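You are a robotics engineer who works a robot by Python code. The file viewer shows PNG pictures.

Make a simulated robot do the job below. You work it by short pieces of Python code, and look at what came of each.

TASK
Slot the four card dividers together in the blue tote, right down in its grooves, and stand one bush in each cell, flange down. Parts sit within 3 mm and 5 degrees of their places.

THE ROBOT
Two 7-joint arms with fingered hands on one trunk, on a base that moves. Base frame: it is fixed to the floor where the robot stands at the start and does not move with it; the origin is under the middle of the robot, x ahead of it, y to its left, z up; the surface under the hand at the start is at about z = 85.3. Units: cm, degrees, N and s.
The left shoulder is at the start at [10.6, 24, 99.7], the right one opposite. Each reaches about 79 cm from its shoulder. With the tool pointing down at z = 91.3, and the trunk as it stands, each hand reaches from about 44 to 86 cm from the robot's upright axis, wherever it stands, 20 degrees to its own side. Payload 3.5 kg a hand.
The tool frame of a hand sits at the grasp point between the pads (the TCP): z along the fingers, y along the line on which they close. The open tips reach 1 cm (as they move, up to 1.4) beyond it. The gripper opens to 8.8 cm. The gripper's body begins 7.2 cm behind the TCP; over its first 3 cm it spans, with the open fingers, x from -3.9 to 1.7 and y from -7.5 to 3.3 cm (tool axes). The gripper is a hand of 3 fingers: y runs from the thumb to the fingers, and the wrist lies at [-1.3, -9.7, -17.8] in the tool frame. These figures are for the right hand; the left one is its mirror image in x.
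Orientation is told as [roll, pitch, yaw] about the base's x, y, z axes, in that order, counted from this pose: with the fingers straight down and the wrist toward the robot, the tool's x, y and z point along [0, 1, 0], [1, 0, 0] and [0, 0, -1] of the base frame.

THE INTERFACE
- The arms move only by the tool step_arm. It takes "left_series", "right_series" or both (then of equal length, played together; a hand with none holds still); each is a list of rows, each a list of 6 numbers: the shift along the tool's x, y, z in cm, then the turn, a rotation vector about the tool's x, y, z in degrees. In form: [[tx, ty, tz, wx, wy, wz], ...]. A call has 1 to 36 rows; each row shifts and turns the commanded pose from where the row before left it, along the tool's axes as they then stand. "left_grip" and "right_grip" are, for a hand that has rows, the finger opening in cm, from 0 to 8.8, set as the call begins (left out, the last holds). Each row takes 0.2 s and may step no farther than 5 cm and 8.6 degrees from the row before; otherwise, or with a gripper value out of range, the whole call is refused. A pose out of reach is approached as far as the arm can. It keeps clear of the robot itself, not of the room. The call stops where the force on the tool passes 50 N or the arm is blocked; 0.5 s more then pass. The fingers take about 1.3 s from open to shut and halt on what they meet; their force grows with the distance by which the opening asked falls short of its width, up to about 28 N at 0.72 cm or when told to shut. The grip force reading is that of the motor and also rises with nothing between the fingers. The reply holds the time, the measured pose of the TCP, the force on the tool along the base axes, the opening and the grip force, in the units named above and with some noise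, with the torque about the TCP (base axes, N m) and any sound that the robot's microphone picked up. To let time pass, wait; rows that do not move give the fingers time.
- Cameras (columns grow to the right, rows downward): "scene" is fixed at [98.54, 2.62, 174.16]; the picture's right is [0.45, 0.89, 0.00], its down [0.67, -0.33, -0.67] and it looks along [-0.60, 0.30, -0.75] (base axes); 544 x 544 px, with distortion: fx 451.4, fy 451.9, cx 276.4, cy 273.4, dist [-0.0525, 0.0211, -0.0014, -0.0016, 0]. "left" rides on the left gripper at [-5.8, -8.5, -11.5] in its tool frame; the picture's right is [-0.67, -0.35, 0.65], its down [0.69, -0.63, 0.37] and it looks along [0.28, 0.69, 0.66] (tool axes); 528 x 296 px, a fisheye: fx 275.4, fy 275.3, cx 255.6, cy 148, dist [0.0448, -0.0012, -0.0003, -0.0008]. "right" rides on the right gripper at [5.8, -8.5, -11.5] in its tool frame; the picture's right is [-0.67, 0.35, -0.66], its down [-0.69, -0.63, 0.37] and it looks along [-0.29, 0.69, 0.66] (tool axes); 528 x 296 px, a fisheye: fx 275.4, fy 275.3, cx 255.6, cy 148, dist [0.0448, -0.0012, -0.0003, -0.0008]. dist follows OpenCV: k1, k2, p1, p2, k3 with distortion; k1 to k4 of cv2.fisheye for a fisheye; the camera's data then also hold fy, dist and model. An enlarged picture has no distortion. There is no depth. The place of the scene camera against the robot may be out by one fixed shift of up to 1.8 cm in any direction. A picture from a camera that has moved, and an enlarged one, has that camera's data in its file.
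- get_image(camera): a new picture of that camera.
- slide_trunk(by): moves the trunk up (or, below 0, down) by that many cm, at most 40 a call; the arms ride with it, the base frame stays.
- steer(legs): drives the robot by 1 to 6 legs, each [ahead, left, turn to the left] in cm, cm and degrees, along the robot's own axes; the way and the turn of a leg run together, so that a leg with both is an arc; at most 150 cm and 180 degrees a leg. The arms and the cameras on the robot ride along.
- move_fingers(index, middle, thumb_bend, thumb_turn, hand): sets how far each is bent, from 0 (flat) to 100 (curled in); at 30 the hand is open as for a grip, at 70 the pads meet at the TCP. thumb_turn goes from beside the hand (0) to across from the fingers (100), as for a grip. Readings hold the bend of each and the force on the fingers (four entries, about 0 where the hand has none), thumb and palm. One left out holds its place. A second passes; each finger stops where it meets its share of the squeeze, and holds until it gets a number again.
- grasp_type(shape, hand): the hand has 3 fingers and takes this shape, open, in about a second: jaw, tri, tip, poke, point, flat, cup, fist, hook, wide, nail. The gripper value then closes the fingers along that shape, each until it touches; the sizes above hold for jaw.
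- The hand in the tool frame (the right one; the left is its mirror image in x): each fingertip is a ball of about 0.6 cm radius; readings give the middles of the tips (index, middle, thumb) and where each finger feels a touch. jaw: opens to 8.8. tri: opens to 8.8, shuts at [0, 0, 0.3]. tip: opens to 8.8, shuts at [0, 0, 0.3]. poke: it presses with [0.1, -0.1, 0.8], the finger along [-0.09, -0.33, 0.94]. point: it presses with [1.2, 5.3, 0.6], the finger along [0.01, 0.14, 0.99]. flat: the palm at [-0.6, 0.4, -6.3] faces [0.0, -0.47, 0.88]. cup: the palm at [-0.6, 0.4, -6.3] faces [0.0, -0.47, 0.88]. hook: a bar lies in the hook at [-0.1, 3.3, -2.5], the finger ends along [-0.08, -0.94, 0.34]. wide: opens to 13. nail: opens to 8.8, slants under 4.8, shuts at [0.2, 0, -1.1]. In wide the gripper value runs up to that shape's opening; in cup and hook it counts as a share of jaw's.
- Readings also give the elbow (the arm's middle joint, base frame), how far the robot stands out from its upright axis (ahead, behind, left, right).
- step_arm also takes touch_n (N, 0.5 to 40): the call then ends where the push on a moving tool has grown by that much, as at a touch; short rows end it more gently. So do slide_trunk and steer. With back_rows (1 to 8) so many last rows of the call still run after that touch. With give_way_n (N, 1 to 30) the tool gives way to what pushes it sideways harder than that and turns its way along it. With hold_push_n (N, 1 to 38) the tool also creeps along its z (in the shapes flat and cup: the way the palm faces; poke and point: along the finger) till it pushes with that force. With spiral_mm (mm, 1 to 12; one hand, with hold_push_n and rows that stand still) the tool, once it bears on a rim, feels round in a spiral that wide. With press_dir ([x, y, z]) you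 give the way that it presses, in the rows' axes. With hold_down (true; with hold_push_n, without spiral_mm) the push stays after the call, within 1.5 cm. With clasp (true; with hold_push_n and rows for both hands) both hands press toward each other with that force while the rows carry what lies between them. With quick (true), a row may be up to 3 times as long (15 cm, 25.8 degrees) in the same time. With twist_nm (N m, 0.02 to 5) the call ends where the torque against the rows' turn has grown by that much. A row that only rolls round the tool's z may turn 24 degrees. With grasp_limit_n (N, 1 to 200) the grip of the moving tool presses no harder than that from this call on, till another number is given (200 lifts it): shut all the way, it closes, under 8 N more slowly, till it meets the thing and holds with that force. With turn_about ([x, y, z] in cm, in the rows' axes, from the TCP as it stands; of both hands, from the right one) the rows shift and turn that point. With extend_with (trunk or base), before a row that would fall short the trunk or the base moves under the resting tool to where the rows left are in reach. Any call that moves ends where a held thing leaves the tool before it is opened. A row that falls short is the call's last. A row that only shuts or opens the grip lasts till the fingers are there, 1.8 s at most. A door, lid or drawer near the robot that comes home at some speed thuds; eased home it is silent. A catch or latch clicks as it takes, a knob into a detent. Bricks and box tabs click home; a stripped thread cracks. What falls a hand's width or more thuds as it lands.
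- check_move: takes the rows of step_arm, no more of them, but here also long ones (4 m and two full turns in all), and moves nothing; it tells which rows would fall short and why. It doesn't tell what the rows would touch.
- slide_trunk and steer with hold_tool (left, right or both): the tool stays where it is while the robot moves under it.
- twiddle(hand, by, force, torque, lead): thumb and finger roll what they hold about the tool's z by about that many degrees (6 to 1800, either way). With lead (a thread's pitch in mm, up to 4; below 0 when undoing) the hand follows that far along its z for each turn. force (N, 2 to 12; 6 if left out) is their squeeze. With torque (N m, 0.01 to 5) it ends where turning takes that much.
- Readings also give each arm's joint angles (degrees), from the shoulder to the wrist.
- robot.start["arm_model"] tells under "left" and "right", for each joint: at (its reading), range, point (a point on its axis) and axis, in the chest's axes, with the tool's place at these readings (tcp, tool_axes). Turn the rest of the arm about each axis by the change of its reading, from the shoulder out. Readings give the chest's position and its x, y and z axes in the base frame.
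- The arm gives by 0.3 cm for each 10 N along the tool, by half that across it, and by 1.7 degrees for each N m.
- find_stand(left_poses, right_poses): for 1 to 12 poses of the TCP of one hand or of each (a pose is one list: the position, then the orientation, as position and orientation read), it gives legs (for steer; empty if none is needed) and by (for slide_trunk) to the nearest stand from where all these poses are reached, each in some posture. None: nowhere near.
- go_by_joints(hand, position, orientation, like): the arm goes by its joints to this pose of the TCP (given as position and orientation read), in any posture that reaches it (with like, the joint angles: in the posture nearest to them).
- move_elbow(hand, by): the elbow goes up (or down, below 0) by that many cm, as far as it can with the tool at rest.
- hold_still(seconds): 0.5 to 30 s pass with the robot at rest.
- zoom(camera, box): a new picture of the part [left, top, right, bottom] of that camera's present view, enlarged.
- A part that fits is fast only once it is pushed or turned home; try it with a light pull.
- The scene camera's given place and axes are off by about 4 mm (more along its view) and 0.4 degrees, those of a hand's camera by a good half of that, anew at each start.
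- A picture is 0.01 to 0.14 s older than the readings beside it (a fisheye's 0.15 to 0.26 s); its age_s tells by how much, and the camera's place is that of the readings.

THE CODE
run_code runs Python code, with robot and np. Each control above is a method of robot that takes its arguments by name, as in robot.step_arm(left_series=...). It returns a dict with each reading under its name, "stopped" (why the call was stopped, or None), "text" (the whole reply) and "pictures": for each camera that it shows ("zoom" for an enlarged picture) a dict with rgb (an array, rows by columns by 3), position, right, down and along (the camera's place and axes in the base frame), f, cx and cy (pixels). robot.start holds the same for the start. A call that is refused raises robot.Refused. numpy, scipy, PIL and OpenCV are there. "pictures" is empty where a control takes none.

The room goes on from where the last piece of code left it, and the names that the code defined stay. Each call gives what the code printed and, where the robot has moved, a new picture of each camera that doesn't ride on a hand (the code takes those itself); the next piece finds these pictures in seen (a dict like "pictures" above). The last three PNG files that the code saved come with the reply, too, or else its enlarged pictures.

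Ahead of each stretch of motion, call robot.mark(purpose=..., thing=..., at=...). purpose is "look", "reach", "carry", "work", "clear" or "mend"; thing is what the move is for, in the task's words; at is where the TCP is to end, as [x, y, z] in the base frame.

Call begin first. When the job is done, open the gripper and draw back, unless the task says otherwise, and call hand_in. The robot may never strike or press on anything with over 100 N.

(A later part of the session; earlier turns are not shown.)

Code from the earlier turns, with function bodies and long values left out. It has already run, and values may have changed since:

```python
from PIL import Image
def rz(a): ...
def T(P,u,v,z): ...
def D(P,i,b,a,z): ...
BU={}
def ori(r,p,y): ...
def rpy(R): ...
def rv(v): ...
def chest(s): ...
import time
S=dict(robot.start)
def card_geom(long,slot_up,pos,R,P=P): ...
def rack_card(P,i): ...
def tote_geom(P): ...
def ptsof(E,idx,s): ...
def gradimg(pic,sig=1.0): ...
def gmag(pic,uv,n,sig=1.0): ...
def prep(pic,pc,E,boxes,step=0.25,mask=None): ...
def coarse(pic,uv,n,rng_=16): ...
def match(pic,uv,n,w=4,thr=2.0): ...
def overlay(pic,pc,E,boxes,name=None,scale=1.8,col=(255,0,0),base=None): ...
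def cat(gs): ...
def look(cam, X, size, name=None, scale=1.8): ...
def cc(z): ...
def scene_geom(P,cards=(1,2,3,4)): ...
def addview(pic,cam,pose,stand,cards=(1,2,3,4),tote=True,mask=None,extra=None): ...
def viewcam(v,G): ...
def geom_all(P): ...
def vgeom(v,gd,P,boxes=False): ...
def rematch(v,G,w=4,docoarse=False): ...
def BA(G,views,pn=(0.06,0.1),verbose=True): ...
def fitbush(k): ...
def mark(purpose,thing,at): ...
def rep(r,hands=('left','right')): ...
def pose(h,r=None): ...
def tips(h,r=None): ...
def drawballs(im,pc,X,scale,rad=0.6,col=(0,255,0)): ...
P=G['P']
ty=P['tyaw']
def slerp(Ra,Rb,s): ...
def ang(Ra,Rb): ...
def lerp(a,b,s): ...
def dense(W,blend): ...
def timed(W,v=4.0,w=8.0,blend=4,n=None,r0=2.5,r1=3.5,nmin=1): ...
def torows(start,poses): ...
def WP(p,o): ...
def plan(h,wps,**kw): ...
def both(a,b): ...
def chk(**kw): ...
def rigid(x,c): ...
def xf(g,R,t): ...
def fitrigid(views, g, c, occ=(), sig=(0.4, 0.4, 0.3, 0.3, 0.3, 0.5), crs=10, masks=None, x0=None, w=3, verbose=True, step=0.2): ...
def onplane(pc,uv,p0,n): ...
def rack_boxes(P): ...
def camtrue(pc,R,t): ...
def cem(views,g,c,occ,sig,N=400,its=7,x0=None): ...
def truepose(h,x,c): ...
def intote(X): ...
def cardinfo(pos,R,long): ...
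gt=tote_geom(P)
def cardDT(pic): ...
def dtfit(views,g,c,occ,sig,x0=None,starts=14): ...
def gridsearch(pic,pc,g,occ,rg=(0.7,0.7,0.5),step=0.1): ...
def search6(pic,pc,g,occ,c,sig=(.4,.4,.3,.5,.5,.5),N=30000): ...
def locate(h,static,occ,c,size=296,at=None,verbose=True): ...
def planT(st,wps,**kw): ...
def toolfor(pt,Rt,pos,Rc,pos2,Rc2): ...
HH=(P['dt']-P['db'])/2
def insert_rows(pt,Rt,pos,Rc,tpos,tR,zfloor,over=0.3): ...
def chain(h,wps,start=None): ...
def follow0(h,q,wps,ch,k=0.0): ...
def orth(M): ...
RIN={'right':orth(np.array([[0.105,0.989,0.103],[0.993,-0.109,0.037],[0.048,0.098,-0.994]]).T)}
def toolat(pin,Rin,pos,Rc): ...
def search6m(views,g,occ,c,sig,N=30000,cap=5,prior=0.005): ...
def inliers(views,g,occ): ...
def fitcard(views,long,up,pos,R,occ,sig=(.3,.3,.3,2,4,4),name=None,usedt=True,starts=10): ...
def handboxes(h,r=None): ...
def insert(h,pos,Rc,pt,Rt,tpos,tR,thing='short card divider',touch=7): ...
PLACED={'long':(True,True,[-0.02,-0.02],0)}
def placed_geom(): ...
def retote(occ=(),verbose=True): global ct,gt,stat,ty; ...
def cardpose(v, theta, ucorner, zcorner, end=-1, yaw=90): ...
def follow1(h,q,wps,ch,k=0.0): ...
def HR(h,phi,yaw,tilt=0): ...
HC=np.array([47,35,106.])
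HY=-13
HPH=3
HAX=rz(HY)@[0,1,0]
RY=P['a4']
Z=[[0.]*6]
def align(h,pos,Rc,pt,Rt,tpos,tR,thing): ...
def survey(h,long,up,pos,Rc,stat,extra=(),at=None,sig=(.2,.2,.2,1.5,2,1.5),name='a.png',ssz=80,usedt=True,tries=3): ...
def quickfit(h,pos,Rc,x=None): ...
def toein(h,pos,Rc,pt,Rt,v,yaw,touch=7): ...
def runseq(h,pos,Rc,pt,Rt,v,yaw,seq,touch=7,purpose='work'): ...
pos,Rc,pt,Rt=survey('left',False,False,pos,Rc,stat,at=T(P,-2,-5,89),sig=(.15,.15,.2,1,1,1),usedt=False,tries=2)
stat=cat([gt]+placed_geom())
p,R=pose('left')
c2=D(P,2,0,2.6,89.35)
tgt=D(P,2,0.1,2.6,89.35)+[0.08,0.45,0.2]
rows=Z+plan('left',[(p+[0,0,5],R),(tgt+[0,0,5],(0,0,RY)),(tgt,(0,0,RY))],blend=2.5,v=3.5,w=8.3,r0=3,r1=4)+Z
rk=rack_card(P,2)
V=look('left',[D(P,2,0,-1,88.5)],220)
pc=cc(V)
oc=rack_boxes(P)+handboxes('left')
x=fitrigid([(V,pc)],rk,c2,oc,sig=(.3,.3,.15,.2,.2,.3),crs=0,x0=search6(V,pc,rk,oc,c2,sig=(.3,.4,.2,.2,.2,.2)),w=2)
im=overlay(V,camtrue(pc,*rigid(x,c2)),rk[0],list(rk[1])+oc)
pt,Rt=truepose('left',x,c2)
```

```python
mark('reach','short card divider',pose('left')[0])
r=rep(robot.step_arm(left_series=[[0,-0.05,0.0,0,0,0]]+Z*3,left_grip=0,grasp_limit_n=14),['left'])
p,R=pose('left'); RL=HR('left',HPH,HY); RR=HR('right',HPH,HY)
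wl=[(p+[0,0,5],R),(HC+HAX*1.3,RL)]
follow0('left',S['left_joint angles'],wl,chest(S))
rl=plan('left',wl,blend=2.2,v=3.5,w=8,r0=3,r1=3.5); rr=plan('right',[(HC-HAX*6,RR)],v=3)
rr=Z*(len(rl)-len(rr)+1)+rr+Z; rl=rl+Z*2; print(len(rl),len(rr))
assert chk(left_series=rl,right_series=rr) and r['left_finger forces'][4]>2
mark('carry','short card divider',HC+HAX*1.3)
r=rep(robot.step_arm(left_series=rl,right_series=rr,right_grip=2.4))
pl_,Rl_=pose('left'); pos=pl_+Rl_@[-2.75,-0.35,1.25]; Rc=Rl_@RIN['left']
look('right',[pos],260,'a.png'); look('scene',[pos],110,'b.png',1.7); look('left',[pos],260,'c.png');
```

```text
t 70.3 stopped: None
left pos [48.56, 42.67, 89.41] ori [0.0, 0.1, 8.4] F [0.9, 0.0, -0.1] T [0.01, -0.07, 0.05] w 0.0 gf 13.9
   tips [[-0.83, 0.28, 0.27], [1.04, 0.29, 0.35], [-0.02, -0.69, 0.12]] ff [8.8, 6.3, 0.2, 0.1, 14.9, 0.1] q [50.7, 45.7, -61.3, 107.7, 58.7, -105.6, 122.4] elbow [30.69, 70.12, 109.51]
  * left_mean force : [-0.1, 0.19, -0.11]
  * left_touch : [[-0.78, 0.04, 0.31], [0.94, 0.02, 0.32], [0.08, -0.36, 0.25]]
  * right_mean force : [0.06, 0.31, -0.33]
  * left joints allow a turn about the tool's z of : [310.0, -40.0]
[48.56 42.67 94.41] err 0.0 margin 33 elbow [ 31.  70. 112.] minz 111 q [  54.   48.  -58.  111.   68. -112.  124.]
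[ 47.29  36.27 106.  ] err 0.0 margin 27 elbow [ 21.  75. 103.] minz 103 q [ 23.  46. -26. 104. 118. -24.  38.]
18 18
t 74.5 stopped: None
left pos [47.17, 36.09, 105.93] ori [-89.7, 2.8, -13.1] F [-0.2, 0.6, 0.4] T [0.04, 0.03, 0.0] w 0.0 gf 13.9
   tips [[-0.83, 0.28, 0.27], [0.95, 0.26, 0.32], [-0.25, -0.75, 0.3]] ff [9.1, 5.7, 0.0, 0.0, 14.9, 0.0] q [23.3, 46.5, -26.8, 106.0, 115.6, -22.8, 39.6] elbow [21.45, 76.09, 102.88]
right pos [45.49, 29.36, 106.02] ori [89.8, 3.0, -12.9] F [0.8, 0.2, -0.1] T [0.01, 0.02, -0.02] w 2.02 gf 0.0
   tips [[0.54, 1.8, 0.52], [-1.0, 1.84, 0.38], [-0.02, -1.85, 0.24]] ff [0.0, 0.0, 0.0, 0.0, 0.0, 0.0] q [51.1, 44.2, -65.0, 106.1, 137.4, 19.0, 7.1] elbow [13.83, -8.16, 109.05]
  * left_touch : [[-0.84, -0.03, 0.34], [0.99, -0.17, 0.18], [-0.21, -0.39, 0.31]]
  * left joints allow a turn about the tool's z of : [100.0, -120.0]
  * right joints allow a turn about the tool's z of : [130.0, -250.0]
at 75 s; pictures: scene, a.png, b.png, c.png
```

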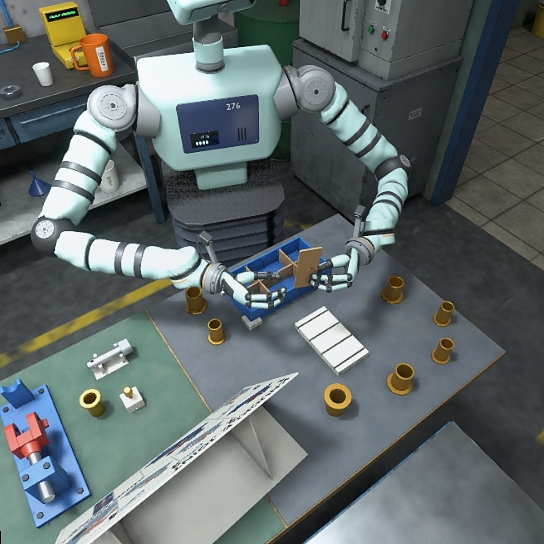

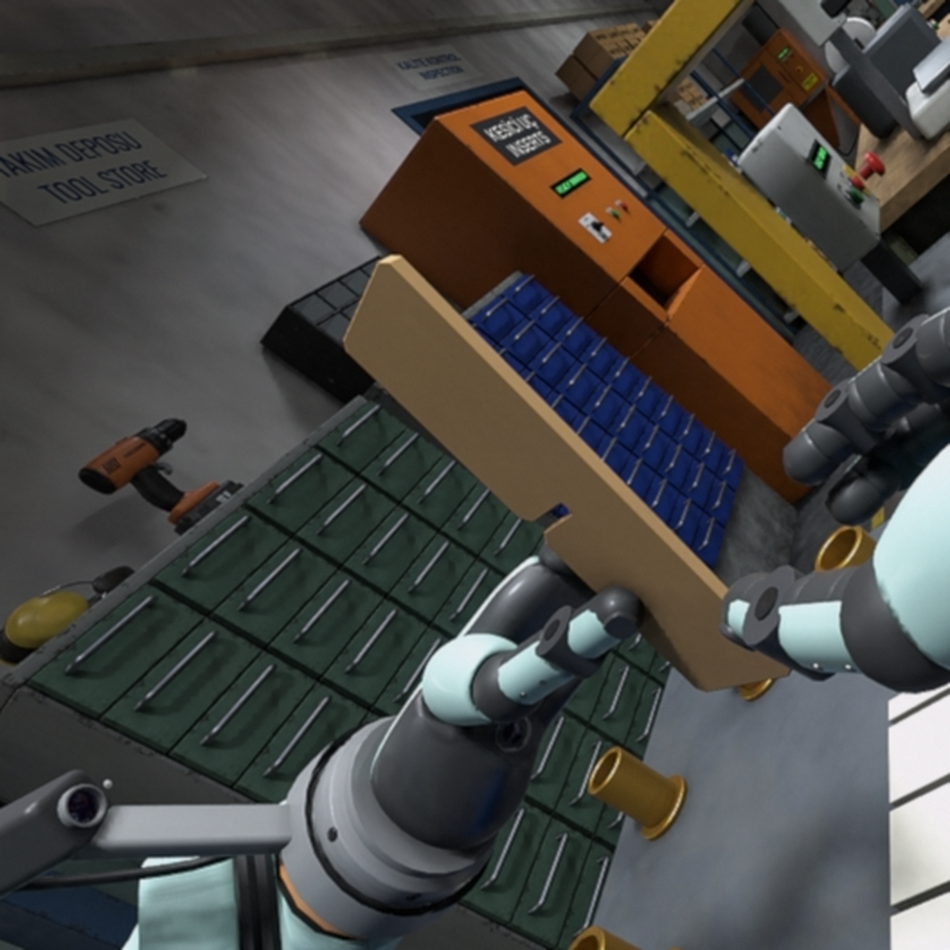

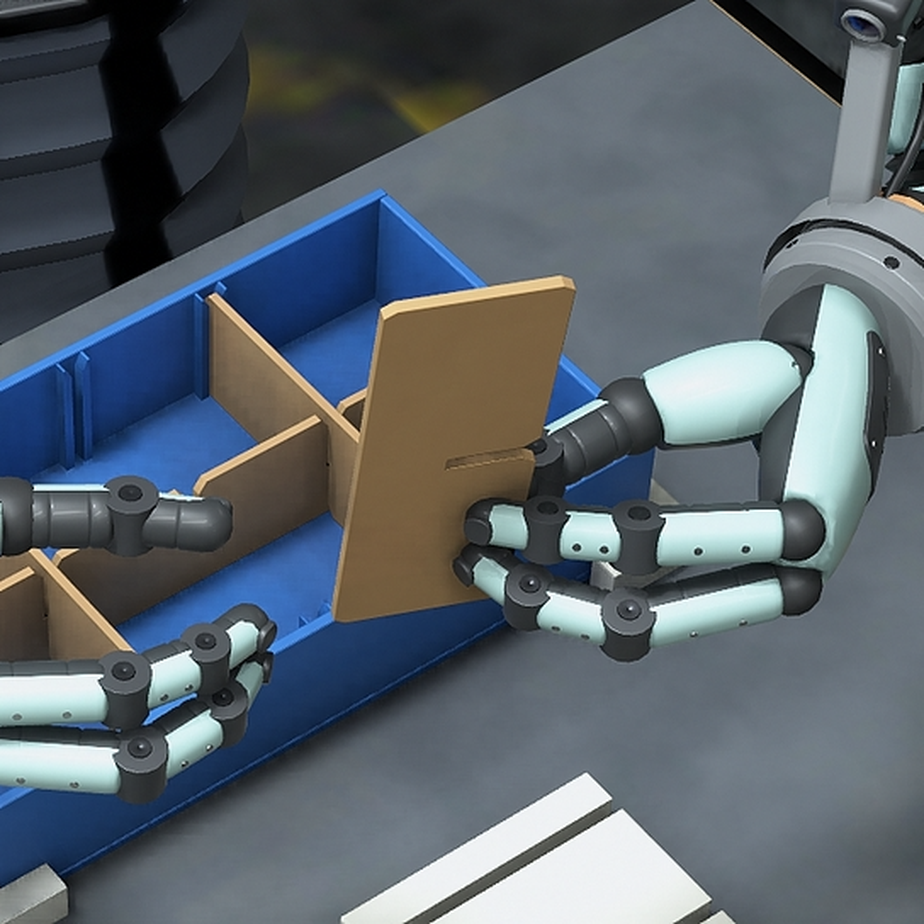

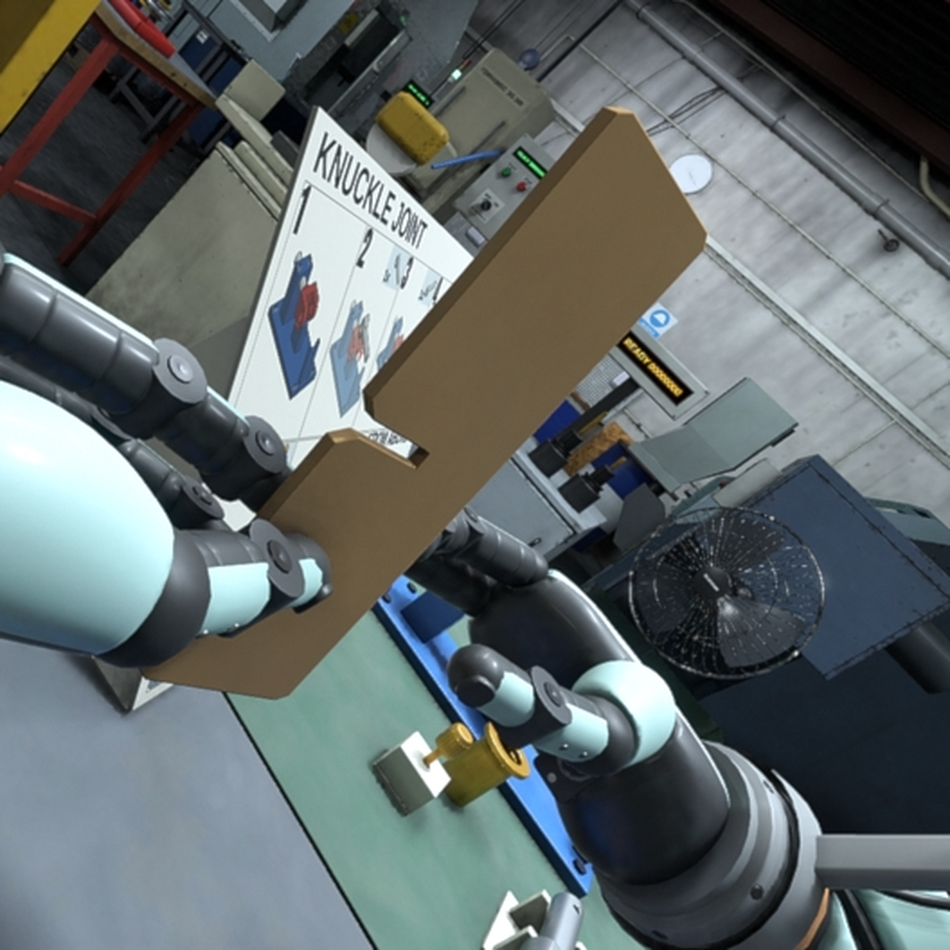

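```python
OFF={'left':np.array([.1,.3,.1]),'right':np.array([.1,.3,.1])}
def hb0(h): 
    return [(c+OFF[h],R,hh) for c,R,hh in handboxes(h)[:5]]
oc=hb0('left')+hb0('right'); res={}; ims=[]
for cam,sz in(('left',240),('right',200),('scene',70)):
    V=look(cam,[pos],sz); p0,R0_=(pos,Rc) if cam=='left' else res['left']
    p_,R_=fitcard([(V,cc(V))],False,True,p0-(OFF['left'] if cam=='scene' else 0),R0_,oc,sig=(.4,.4,.4,4,4,4) if cam=='left' else (.4,.4,.4,1,1,1),starts=10); res[cam]=(p_,R_)
    print(cam,p_,'in left tool',(p_-pl_)@Rl_,(Rl_.T@R_).T.round(3).tolist())
    g2=card_geom(False,True,p_,R_); ims.append(overlay(V,cc(V),g2[0],g2[1]+oc,scale=620/V['rgb'].shape[0]))
Image.fromarray(np.concatenate(ims,1)).save('a.png')
pr,Rr=pose('right'); print('in right tool',(res['right'][0]-pr)@Rr,(Rr.T@res['right'][1]).T.round(3).tolist())
```

```text
scores [0.3  0.7  0.88 0.88] [0.88]
left [ 47.03  34.9  109.08] in left tool [-3.16 -0.02  1.17] [[0.105, 0.994, 0.019], [0.994, -0.105, 0.026], [0.028, 0.017, -0.999]]
scores [0.89 0.89 0.9  0.89] [0.9]
right [ 46.92  34.74 109.23] in left tool [-3.31 -0.1   1.36] [[0.101, 0.995, 0.002], [0.994, -0.101, 0.029], [0.029, -0.001, -1.0]]
scores [0.79 0.89 0.89 0.89] [0.89]
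scene [ 47.66  33.92 110.27] in left tool [-4.4   0.76  1.97] [[0.114, 0.993, 0.014], [0.993, -0.114, 0.024], [0.025, 0.011, -1.0]]
in right tool [3.23 0.02 5.55] [[-0.098, 0.995, -0.004], [-0.995, -0.098, -0.02], [-0.021, 0.002, 1.0]]
at 75 s; pictures: a.png
```

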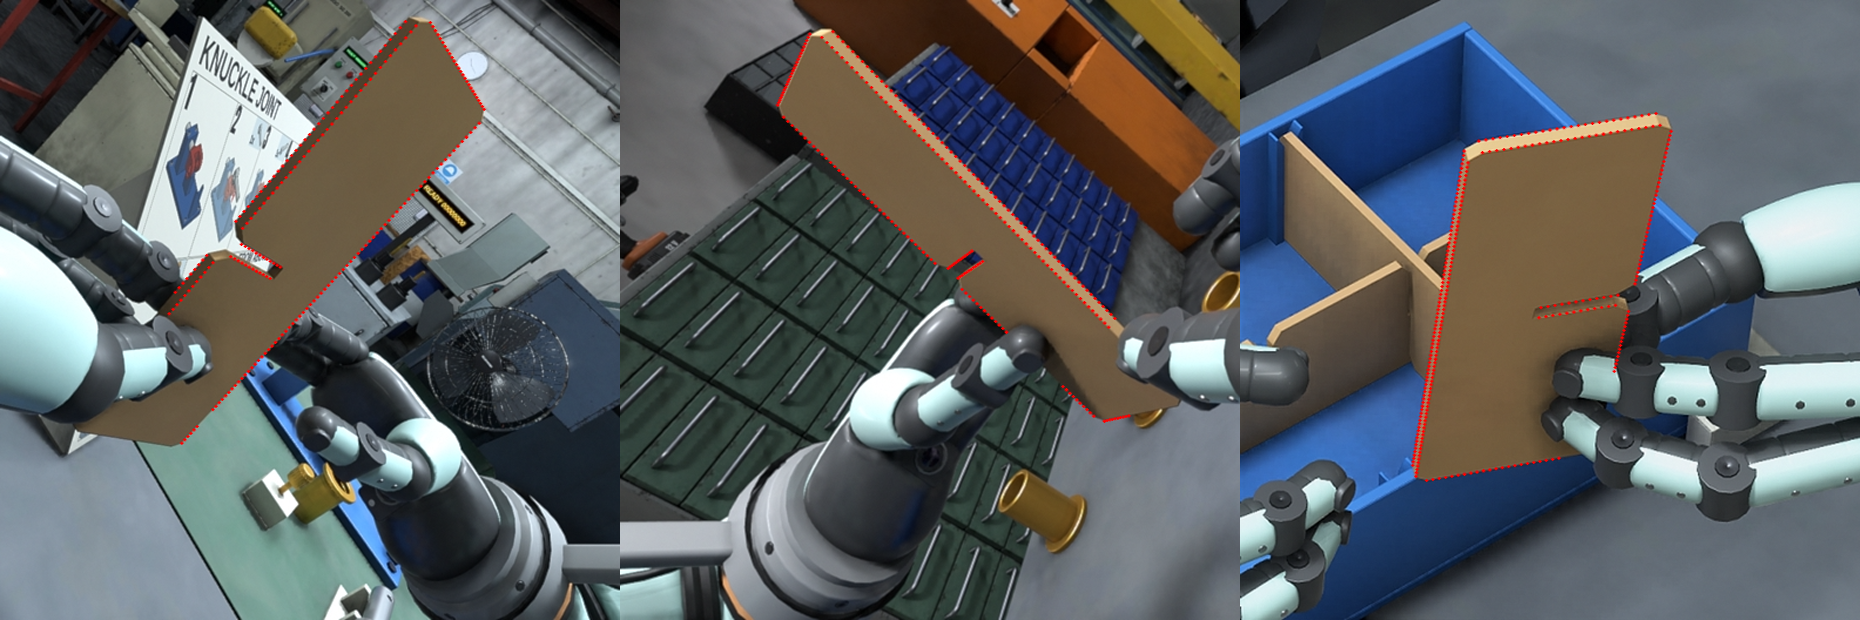

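```python
pc_,Rcf=res['right'][0],res['right'][1]@np.diag([1,-1,-1])
Rin=orth(np.array([[0,0.997,0.06],[1,0,0],[0,0.06,-0.997]]).T)
tp,tR=toolat([2.15,-0.2,1.4],Rin,pc_,Rcf); print(tp,rpy(tR),(tp-pr)@Rr)
rows=plan('right',[(tp,tR)],v=1.5,w=3,r0=2,r1=3)+Z; print(len(rows)); assert chk(right_series=rows)
mark('reach','short card divider',tp)
r=rep(robot.step_arm(right_series=rows))
V=look('right',[pc_],240); oc=hb0('left')+hb0('right')
p_,R_=fitcard([(V,cc(V))],False,False,pc_,Rcf,oc,sig=(.2,.2,.2,1,1,1),starts=6,usedt=False)
pr,Rr=pose('right'); print('in right tool',(p_-pr)@Rr,(Rr.T@R_).T.round(3).tolist())
g2=card_geom(False,False,p_,R_); overlay(V,cc(V),g2[0],g2[1]+oc,'a.png',scale=1.6); look('scene',[pc_],70,'b.png',1.6);
```

```text
[ 46.39  33.36 107.12] [ 88.09   8.51 -16.65] [ 1.11 -0.08  4.09]
7
t 76.4 stopped: None
left pos [47.16, 36.06, 105.9] ori [-89.7, 2.8, -13.1] F [0.7, 0.2, 1.0] T [-0.02, 0.0, 0.01] w 0.0 gf 13.8
   tips [[-0.5, 0.5, 0.45], [1.04, 0.1, 0.35], [-0.07, -0.62, 0.3]] ff [8.4, 5.0, 0.0, 0.1, 13.6, 0.1] q [23.4, 46.7, -26.9, 106.2, 115.4, -22.5, 39.8] elbow [21.32, 75.9, 103.01]
right pos [46.58, 33.26, 107.01] ori [88.4, 8.4, -16.9] F [-0.3, -0.5, 0.3] T [0.02, 0.02, 0.02] w 2.02 gf 0.0
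   tips [[0.54, 1.8, 0.52], [-1.0, 1.84, 0.38], [-0.02, -1.85, 0.24]] ff [0.0, 0.0, 0.0, 0.0, 0.0, 0.0] q [62.1, 40.8, -73.8, 107.8, 149.1, 34.5, -1.2] elbow [18.03, -5.84, 112.17]
  * left_touch : [[-0.59, -0.01, 0.39], [0.83, -0.35, 0.34], [-0.14, -0.38, 0.26]]
  * right joints allow a turn about the tool's z of : [20.0, -30.0]
scores [0.18 0.9 ] [0.9]
in right tool [1.95 0.03 1.24] [[-0.123, 0.99, 0.076], [0.991, 0.126, -0.038], [-0.047, 0.071, -0.996]]
at 76 s; pictures: scene, a.png, b.png
```

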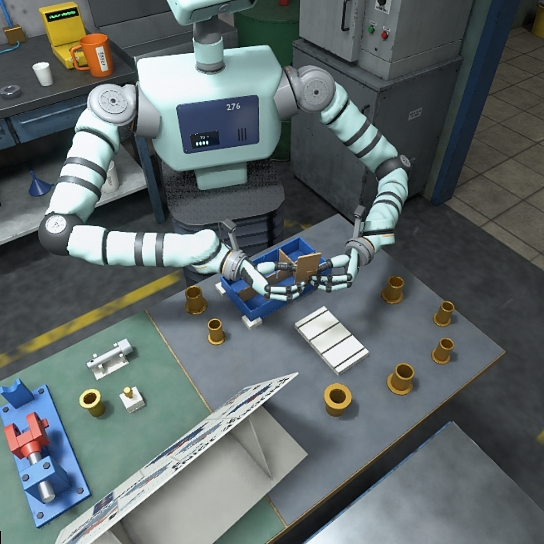

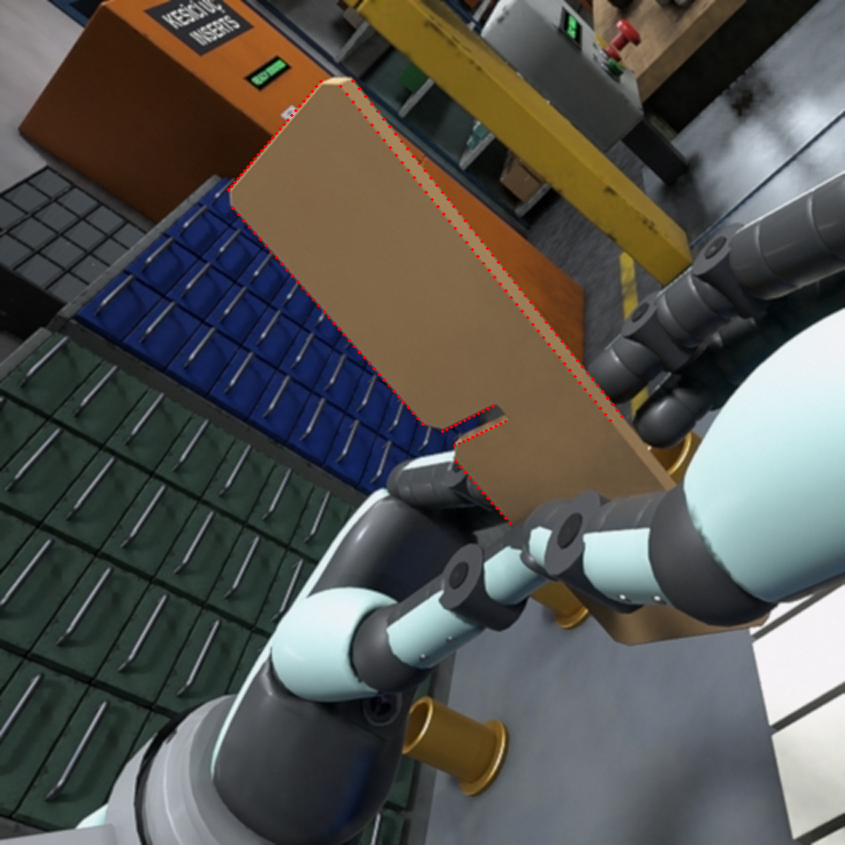

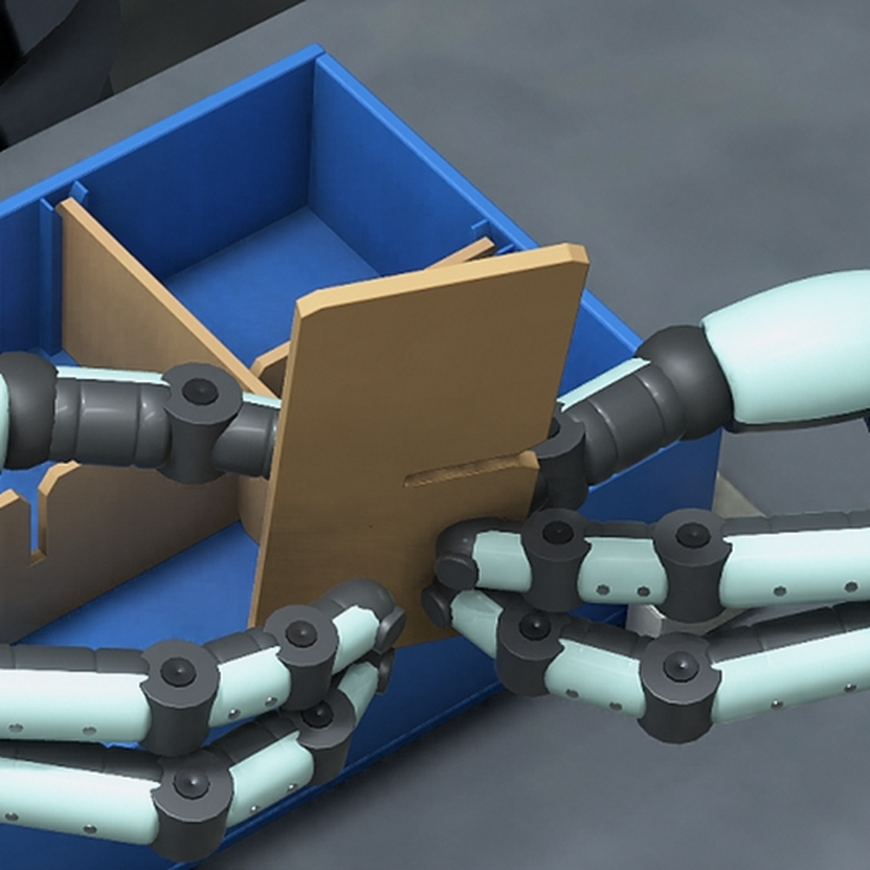

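```python
mark('reach','short card divider',pose('right')[0])
r=rep(robot.step_arm(right_series=[[-0.2,0,-0.05,0,0,1.5]]+Z*4,right_grip=0,grasp_limit_n=18))
look('scene',[pc_],70,'b.png',1.6);
```

```text
t 77.9 stopped: None
left pos [47.07, 36.15, 106.03] ori [-89.6, 2.9, -13.0] F [0.5, -1.8, -1.7] T [0.01, 0.01, 0.01] w 0.0 gf 14.1
   tips [[-0.75, 0.2, 0.24], [0.96, 0.1, 0.17], [-0.08, -0.74, 0.24]] ff [9.4, 5.7, 0.0, 0.1, 14.5, 0.1] q [23.5, 46.7, -27.1, 106.2, 115.3, -22.4, 40.0] elbow [21.06, 76.14, 103.09]
right pos [46.54, 33.2, 106.95] ori [88.7, 10.0, -16.8] F [-0.9, 0.6, -0.4] T [0.07, 0.0, 0.01] w 0.0 gf 18.5
   tips [[0.07, 0.39, 0.3], [-0.94, 0.5, 0.31], [-0.12, -0.49, 0.21]] ff [12.5, 4.8, 0.0, 0.0, 17.2, 0.1] q [62.3, 40.9, -74.0, 107.8, 150.4, 34.3, -0.6] elbow [18.08, -5.83, 112.49]
  * left_mean force : [0.86, -0.48, -0.51]
  * left_touch : [[-0.66, -0.03, 0.43], [1.09, -0.33, 0.28], [0.03, -0.55, 0.29]]
  * right_mean force : [-1.15, 0.48, 0.64]
  * right_touch : [[0.1, 0.13, 0.21], [-1.0, 0.21, 0.27], [-0.13, -0.24, 0.31]]
  * right joints allow a turn about the tool's z of : [20.0, -30.0]
at 78 s; pictures: scene, b.png
```

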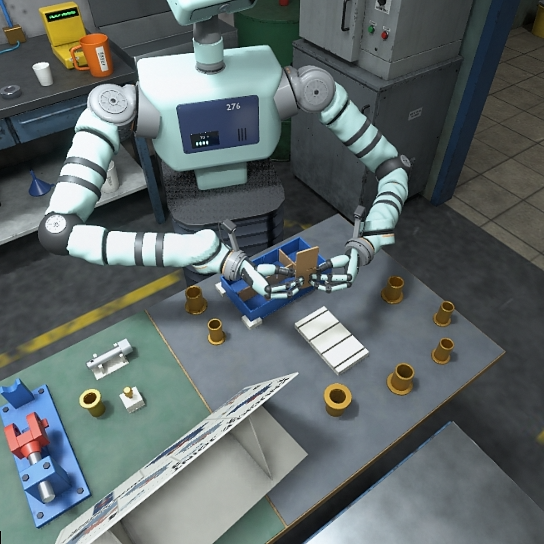

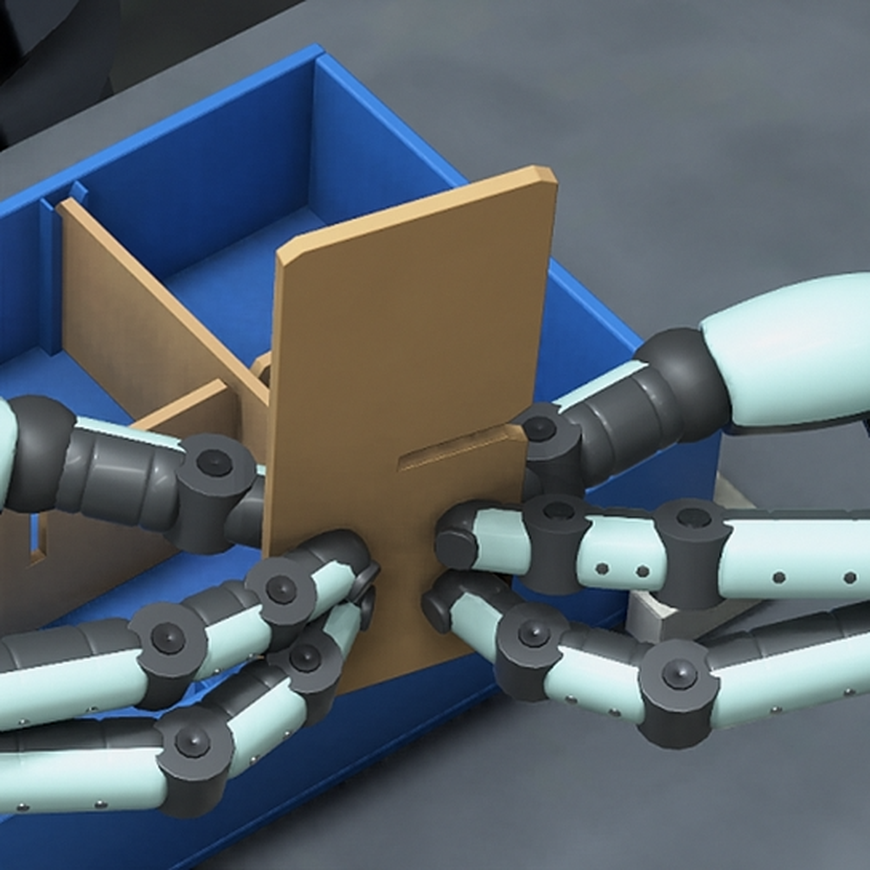

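```python
retote(handboxes('left')+handboxes('right')+card_geom(False,False,p_,R_)[1],False)
def cellpos(i,j,z=None): return T(P,i*3.34,[-8.82,-2.65,2.65,8.82][j],P['fl'] if z is None else z)
def frame_from_axis(a,phi):
    # frame with z along a, y = forward turned by phi about a
    a=np.array(a,float); a/=np.linalg.norm(a); y=np.array([1,0,0.])-a[0]*a; y/=np.linalg.norm(y); y=rv(a*phi)@y; return np.c_[np.cross(y,a),y,a]
CH=chest(S); qL=np.array(S['left_joint angles']); pl_,Rl_=pose('left'); Gp=np.r_[BU['G'][:2],88.3]; out=[]
for tilt in(45,55):
  for yaw in(0,15,30,45,60):
    Rp=ori(-tilt,0,yaw); a,qa=follow1('left',qL,[(pl_-Rl_[:,2]*5,Rl_),(Gp-Rp[:,2]*7,Rp),(Gp,Rp),(Gp+[-1,0,5],Rp)],CH); print(tilt,yaw,a,qa[2].round(0))
    out.append((tilt,yaw,Rp,qa[-1],a))
```

```text
45 0 {'m': 38, 'ez': 103, 'e': np.float64(0.0), 'jump': 13} [ 58.  27. -54.  46.  81. -24.  49.]
45 15 {'m': 38, 'ez': 103, 'e': np.float64(0.0), 'jump': 28} [ 51.  24. -44.  57.  34. -35.  98.]
45 30 {'m': 38, 'ez': 101, 'e': np.float64(0.1), 'jump': 33} [ 47.  16. -33.  60.  13. -51. 119.]
45 45 {'m': 0, 'ez': 103, 'e': np.float64(6.2), 'jump': 38} [ 66.  23. -78.  58. 164.  67. -46.]
45 60 {'m': 0, 'ez': 103, 'e': np.float64(3.6), 'jump': 40} [ 66.  13. -69.  47. 164.  80. -48.]
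55 0 {'m': 38, 'ez': 103, 'e': np.float64(0.0), 'jump': 17} [ 53.  22. -38.  41. 101. -25.  21.]
55 15 {'m': 38, 'ez': 103, 'e': np.float64(0.0), 'jump': 30} [ 46.  21. -34.  55.  33. -24.  88.]
55 30 {'m': 32, 'ez': 98, 'e': np.float64(0.4), 'jump': 35} [ 40.   9. -18.  60.   1. -38. 110.]
55 45 {'m': 0, 'ez': 103, 'e': np.float64(1.2), 'jump': 35} [ 69.  25. -89.  60. 164.  62. -23.]
55 60 {'m': 0, 'ez': 103, 'e': np.float64(0.7), 'jump': 38} [ 68.  16. -83.  50. 164.  78. -28.]
at 78 s; pictures: 307_zoom.png
```

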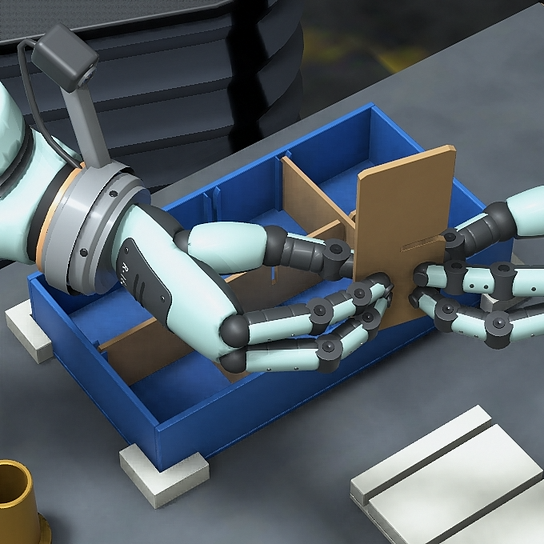

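```python
def axdir(az,el): return rz(az)@np.array([0,-np.cos(np.radians(el)),np.sin(np.radians(el))])   # from flange to free end, toward the right hand
def giverR(h,tilt,a,phi):
    sg=1 if h=='left' else -1; F=frame_from_axis(a,phi); t=np.radians(tilt)
    Fb=np.c_[[sg*sg*np.cos(t),0,-sg*np.sin(t)],[0,1,0],[sg*np.sin(t),0,np.cos(t)]]   # bush frame in the tool frame
    return F@Fb.T
TILT=48; Rp=ori(-TILT,0,5)
print(Rp.T@[0,0,-1],giverR('left',TILT,[0,-1,0],0).T@[0,-1,0])
a,qa=follow1('left',qL,[(pl_-Rl_[:,2]*5,Rl_),(Gp-Rp[:,2]*7,Rp),(Gp,Rp),(Gp+[-1,0,5],Rp)],CH); qG=qa[-1]; print(a,qG.round(0))
qR=np.array([62,24,-72,96,104,-58,-22.]); t0=time.time(); res_=[]
for hc in([47,35,106],[46,32,112]):
  hc=np.array(hc,float)
  for az in(-30,-10,10):
    for el in(-25,0,25):
      a=axdir(az,el); bl=[];br=[]
      for phi in range(-120,121,30):
        R_=giverR('left',TILT,a,phi); s,q=follow1('left',qG,[(hc-a*1,R_)],CH)
        if s['e']<0.2: bl.append((min(s['m'],30)-ang(Rp,R_)/6-s['jump']/2-max(0,102-s['ez'])*3,phi,s,round(ang(Rp,R_))))
        R_=frame_from_axis(-a,phi)
        if abs(phi)<=90:
          s,q=follow1('right',qR,[(hc+a*8,R_),(hc+a*2,R_),(cellpos(-1,3,96),ori(0,0,53))],CH); rot=ang(ori(0,-7,98),R_)+ang(R_,ori(0,0,53))
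          if s['e']<0.2: br.append((min(s['m'],30)-rot/12-s['jump']/2-max(0,102-s['ez'])*3,phi,s,round(rot)))
      if bl and br: res_.append((max(bl,key=lambda x:x[0]),max(br,key=lambda x:x[0]),hc,az,el))
res_.sort(key=lambda r:-(r[0][0]+r[1][0]))
for l,r_,hc,az,el in res_[:10]: print(hc,az,el,'L',l[1:],'R',r_[1:])
print(time.time()-t0)
```

```text
[0.74 0.   0.67] [0.74 0.   0.67]
{'m': 38, 'ez': 103, 'e': np.float64(0.0), 'jump': 14} [ 55.  33. -50.  64.  56. -32.  83.]
[ 47.  35. 106.] 10 25 L (30, {'m': 33, 'ez': 100, 'e': np.float64(0.0), 'jump': 12}, 116) R (30, {'m': 25, 'ez': 109, 'e': np.float64(0.0), 'jump': 8}, 228)
[ 46.  32. 112.] 10 25 L (30, {'m': 34, 'ez': 99, 'e': np.float64(0.0), 'jump': 10}, 116) R (0, {'m': 25, 'ez': 109, 'e': np.float64(0.0), 'jump': 15}, 184)
[ 47.  35. 106.] -10 25 L (-30, {'m': 46, 'ez': 101, 'e': np.float64(0.0), 'jump': 15}, 115) R (30, {'m': 25, 'ez': 109, 'e': np.float64(0.0), 'jump': 13}, 245)
[ 46.  32. 112.] -10 25 L (30, {'m': 38, 'ez': 104, 'e': np.float64(0.0), 'jump': 17}, 122) R (30, {'m': 23, 'ez': 109, 'e': np.float64(0.0), 'jump': 13}, 245)
[ 46.  32. 112.] -30 25 L (-60, {'m': 30, 'ez': 101, 'e': np.float64(0.0), 'jump': 7}, 115) R (-60, {'m': 19, 'ez': 100, 'e': np.float64(0.0), 'jump': 20}, 143)
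[ 46.  32. 112.] -10 0 L (0, {'m': 46, 'ez': 104, 'e': np.float64(0.0), 'jump': 14}, 91) R (30, {'m': 8, 'ez': 109, 'e': np.float64(0.0), 'jump': 7}, 269)
[ 47.  35. 106.] -30 -25 L (-30, {'m': 29, 'ez': 103, 'e': np.float64(0.0), 'jump': 7}, 66) R (60, {'m': 7, 'ez': 110, 'e': np.float64(0.0), 'jump': 12}, 339)
[ 46.  32. 112.] -10 -25 L (0, {'m': 33, 'ez': 102, 'e': np.float64(0.0), 'jump': 8}, 66) R (30, {'m': 0, 'ez': 105, 'e': np.float64(0.1), 'jump': 8}, 295)
[ 46.  32. 112.] 10 0 L (30, {'m': 53, 'ez': 101, 'e': np.float64(0.0), 'jump': 10}, 93) R (0, {'m': 3, 'ez': 109, 'e': np.float64(0.0), 'jump': 13}, 213)
[ 46.  32. 112.] -30 -25 L (0, {'m': 33, 'ez': 101, 'e': np.float64(0.0), 'jump': 12}, 68) R (60, {'m': 8, 'ez': 110, 'e': np.float64(0.0), 'jump': 9}, 339)
38.39210867881775
at 78 s; pictures: none, as the robot has not moved
```

```python
pl_,Rl_=pose('left'); pr,Rr=pose('right')
Gpre=Gp-Rp[:,2]*7.5+[0.05,0.4,0.15]
rl=Z*2+plan('left',[(pl_-Rl_[:,2]*5,Rl_),(Gpre+[-2,2,4],Rp),(Gpre,Rp)],blend=2.5,v=3,w=7,r0=2.5,r1=4)
RIN['right']=orth(np.array([[0.0,0.992,0.125],[0.999,0.0,0.03],[0.03,0.125,-0.992]]).T)
pos,Rc=cardpose(0,-2.5,-6.28,91.0,yaw=90); tp,tR=toolat([2.15,-0.2,1.15],RIN['right'],pos,Rc); tp=tp+[0.25,0.4,0.15]
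wr=[(tp+[1,0,3.5],slerp(Rr,tR,0.93)),(tp,tR)]
follow0('right',S['right_joint angles'],wr,chest(S))
rr=Z*5+plan('right',wr,blend=2,v=3,w=8,r0=3,r1=4)+Z
rl,rr=both(rl,rr); print(len(rl)); assert chk(left_series=rl,right_series=rr)
mark('carry','short card divider',tp-[0,0,5.4])
r=rep(robot.step_arm(left_series=rl,right_series=rr,left_grip=5.8))
OFF={'left':np.array([.1,.4,.15]),'right':np.array([.25,.4,.15])}
retote(handboxes('right')+card_geom(False,False,pos,Rc)[1])
pos,Rc,pt,Rt=survey('right',False,False,pos,Rc,stat,at=T(P,-2,0,89),sig=(.4,.4,.3,3,3,4))
```

```text
[32.74 37.34 98.33] err 0.0 margin 16 elbow [ 23.  -1. 116.] minz 110 q [ 73.  33. -74. 100. 120. -52. -23.]
[31.74 37.34 94.83] err 0.0 margin 44 elbow [ 23.  -0. 115.] minz 115 q [ 73.  31. -77. 100. 114. -53. -26.]
27
t 84.8 stopped: None
left pos [65.33, 37.84, 93.53] ori [-48.2, -0.2, 5.0] F [0.2, 0.0, 0.1] T [-0.01, -0.02, 0.01] w 5.86 gf 0.0
   tips [[-0.57, 3.46, 0.29], [1.05, 3.39, 0.3], [0.02, -3.59, 0.24]] ff [0.0, 0.0, 0.0, 0.0, 0.0, 0.1] q [51.9, 41.6, -49.4, 68.5, 65.7, -29.5, 74.8] elbow [31.3, 67.97, 109.09]
right pos [31.76, 37.42, 94.76] ori [-0.7, -6.7, 98.7] F [0.2, -0.1, -0.4] T [0.0, -0.01, -0.02] w 0.0 gf 17.8
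   tips [[0.27, 0.51, 0.3], [-0.94, 0.5, 0.31], [-0.12, -0.49, 0.21]] ff [10.7, 5.5, 0.0, 0.1, 16.3, 0.0] q [74.4, 30.9, -78.2, 100.8, 112.8, -52.3, -24.3] elbow [22.97, -0.09, 115.67]
  * right_touch : [[0.35, 0.19, 0.27], [-1.05, 0.23, 0.28], [-0.08, 0.0, 0.36]]
  * left joints allow a turn about the tool's z of : [0.0, -80.0]
  * right joints allow a turn about the tool's z of : [120.0, -220.0]
fit [-0.    0.   -0.   -0.    0.   -0.05] sd [0.01 0.01 0.   0.01 0.01 0.04] n/med [(660, 0.25)]
fit [ 0.1   0.44 -0.41 -0.61 -0.81  0.5 ] sd [0.   0.   0.01 0.05 0.08 0.03] n/med [(1059, 0.26)]
scores [0.58 0.66 0.67 0.66 0.24 0.58 0.67 0.67 0.67] [0.9, 0.33]
scores [0.66 0.67 0.66 0.67 0.66 0.67 0.51 0.51 0.55] [0.91, 0.32]
scores [0.67 0.51 0.67 0.67 0.67 0.44 0.67 0.67 0.67] [0.9, 0.32]
bottom corners (tote u,v,z) [[6.8, 0.25, 91.63], [-6.09, 0.38, 91.51]] top [[6.75, 0.01, 96.03], [-6.13, 0.15, 95.91]]
in tool [2.1  0.01 1.38] axes [[0.001, 0.997, 0.077], [1.0, -0.002, 0.009], [0.009, 0.077, -0.997]] true tool [31.74 36.9  95.14] [ 0.02 -7.42 98.11]
at 85 s; pictures: scene, a.png
```

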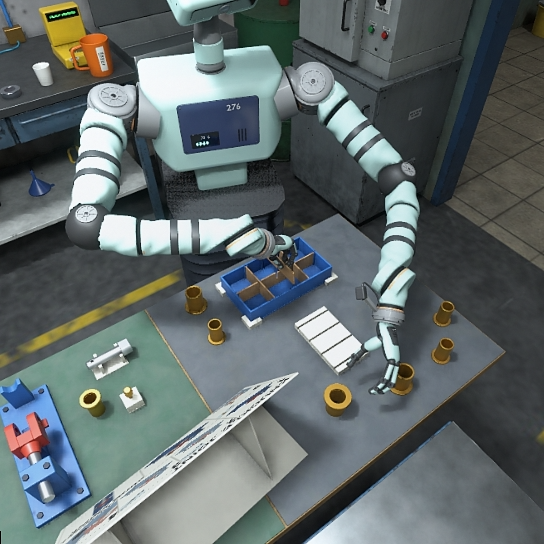

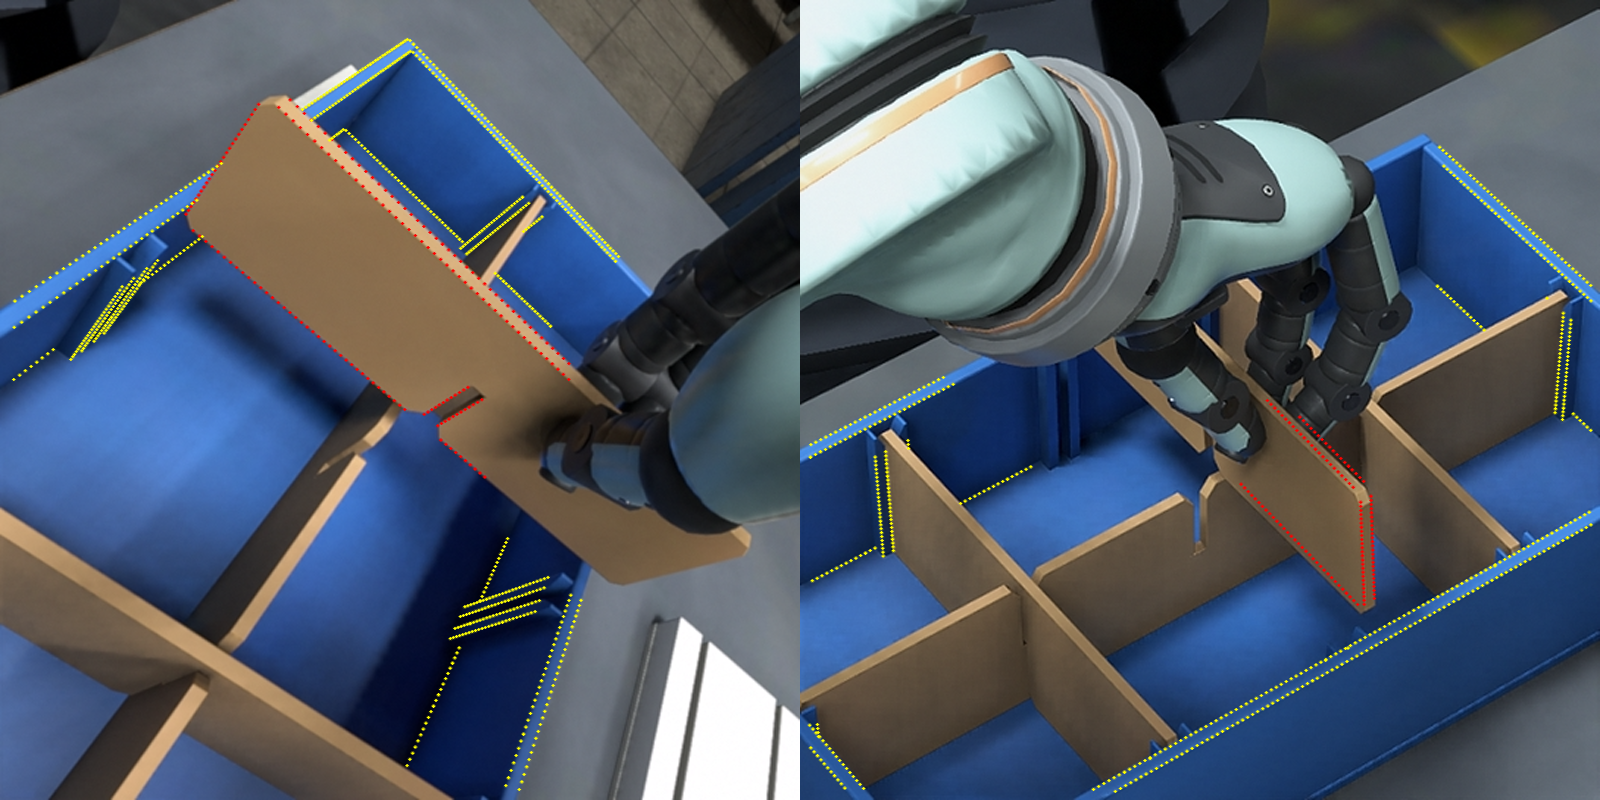

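```python
pin,Rin=(pos-pt)@Rt,Rt.T@Rc
p,R=pose('right'); pt,Rt=p-OFF['right'],R; pos,Rc=pt+Rt@pin,Rt@Rin
oc=handboxes('right')[:5]+list(stat[1]); g=card_geom(False,False,pos,Rc)
x=fitrigid([VW[1]],g,pos,oc,sig=(.15,.15,.08,.2,.2,.2),crs=8); pos=pos+x[:3]; pt=pt+x[:3]; cardinfo(pos,Rc,False)
def align(h,pos,Rc,pt,Rt,tpos,tR,thing):
    tp,tRt=toolfor(pt,Rt,pos,Rc,tpos,tR); rows=planT((pt,Rt),[(tp,tRt)],v=1,w=4,r0=1.5,r1=2)+Z*2; assert chk(**{h+'_series':rows})
    mark('carry',thing,tp-[0,0,5]); return rep(robot.step_arm(**{h+'_series':rows}),[h])
tpos,tR=cardpose(0,-2.8,-6.27,90.45,yaw=90)
align('right',pos,Rc,pt,Rt,tpos,tR,'short card divider')
pos,Rc,pt,Rt=survey('right',False,False,tpos,tR,stat,at=T(P,-2,0,89),sig=(.2,.2,.2,1.5,1.5,1.5))
```

```text
fit [ 0.03 -0.01 -0.02  0.16  0.04 -0.  ] sd [0.06 0.04 0.07 0.14 0.19 0.17] n/med [(93, 0.25)]
bottom corners (tote u,v,z) [[6.66, 0.38, 91.13], [-6.23, 0.4, 90.86]] top [[6.56, 0.2, 95.53], [-6.32, 0.22, 95.26]]
t 85.9 stopped: None
right pos [31.57, 36.99, 94.66] ori [-2.4, -4.8, 99.3] F [0.9, -0.3, 0.1] T [0.01, 0.05, 0.04] w 0.0 gf 18.0
   tips [[0.27, 0.51, 0.3], [-0.94, 0.5, 0.31], [-0.12, -0.49, 0.21]] ff [10.7, 5.4, 0.0, 0.0, 16.3, 0.0] q [75.5, 31.2, -79.4, 102.4, 109.5, -51.9, -22.1] elbow [23.26, -0.49, 116.24]
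  * left_mean force : [0.3, 0.52, -0.12]
  * right_mean force : [-0.04, 0.39, -0.51]
  * right_touch : [[0.27, 0.2, 0.27], [-0.95, 0.18, 0.31], [-0.12, -0.1, 0.3]]
  * right joints allow a turn about the tool's z of : [120.0, -230.0]
fit [ 0.15  0.44  0.12  0.07 -0.02  0.11] sd [0.   0.   0.01 0.05 0.08 0.03] n/med [(1118, 0.27)]
scores [0.84 0.62 0.84 0.84 0.48 0.84 0.62 0.49 0.56] [0.84, 0.84]
bottom corners (tote u,v,z) [[6.7, -0.04, 91.27], [-6.17, -0.06, 90.56]] top [[6.46, -0.08, 95.67], [-6.41, -0.1, 94.96]]
in tool [1.98 0.14 1.35] axes [[-0.003, 0.997, 0.074], [1.0, 0.002, 0.014], [0.014, 0.074, -0.997]] true tool [31.43 36.55 94.53] [-2.37 -4.73 99.19]
at 86 s; pictures: scene, a.png
```

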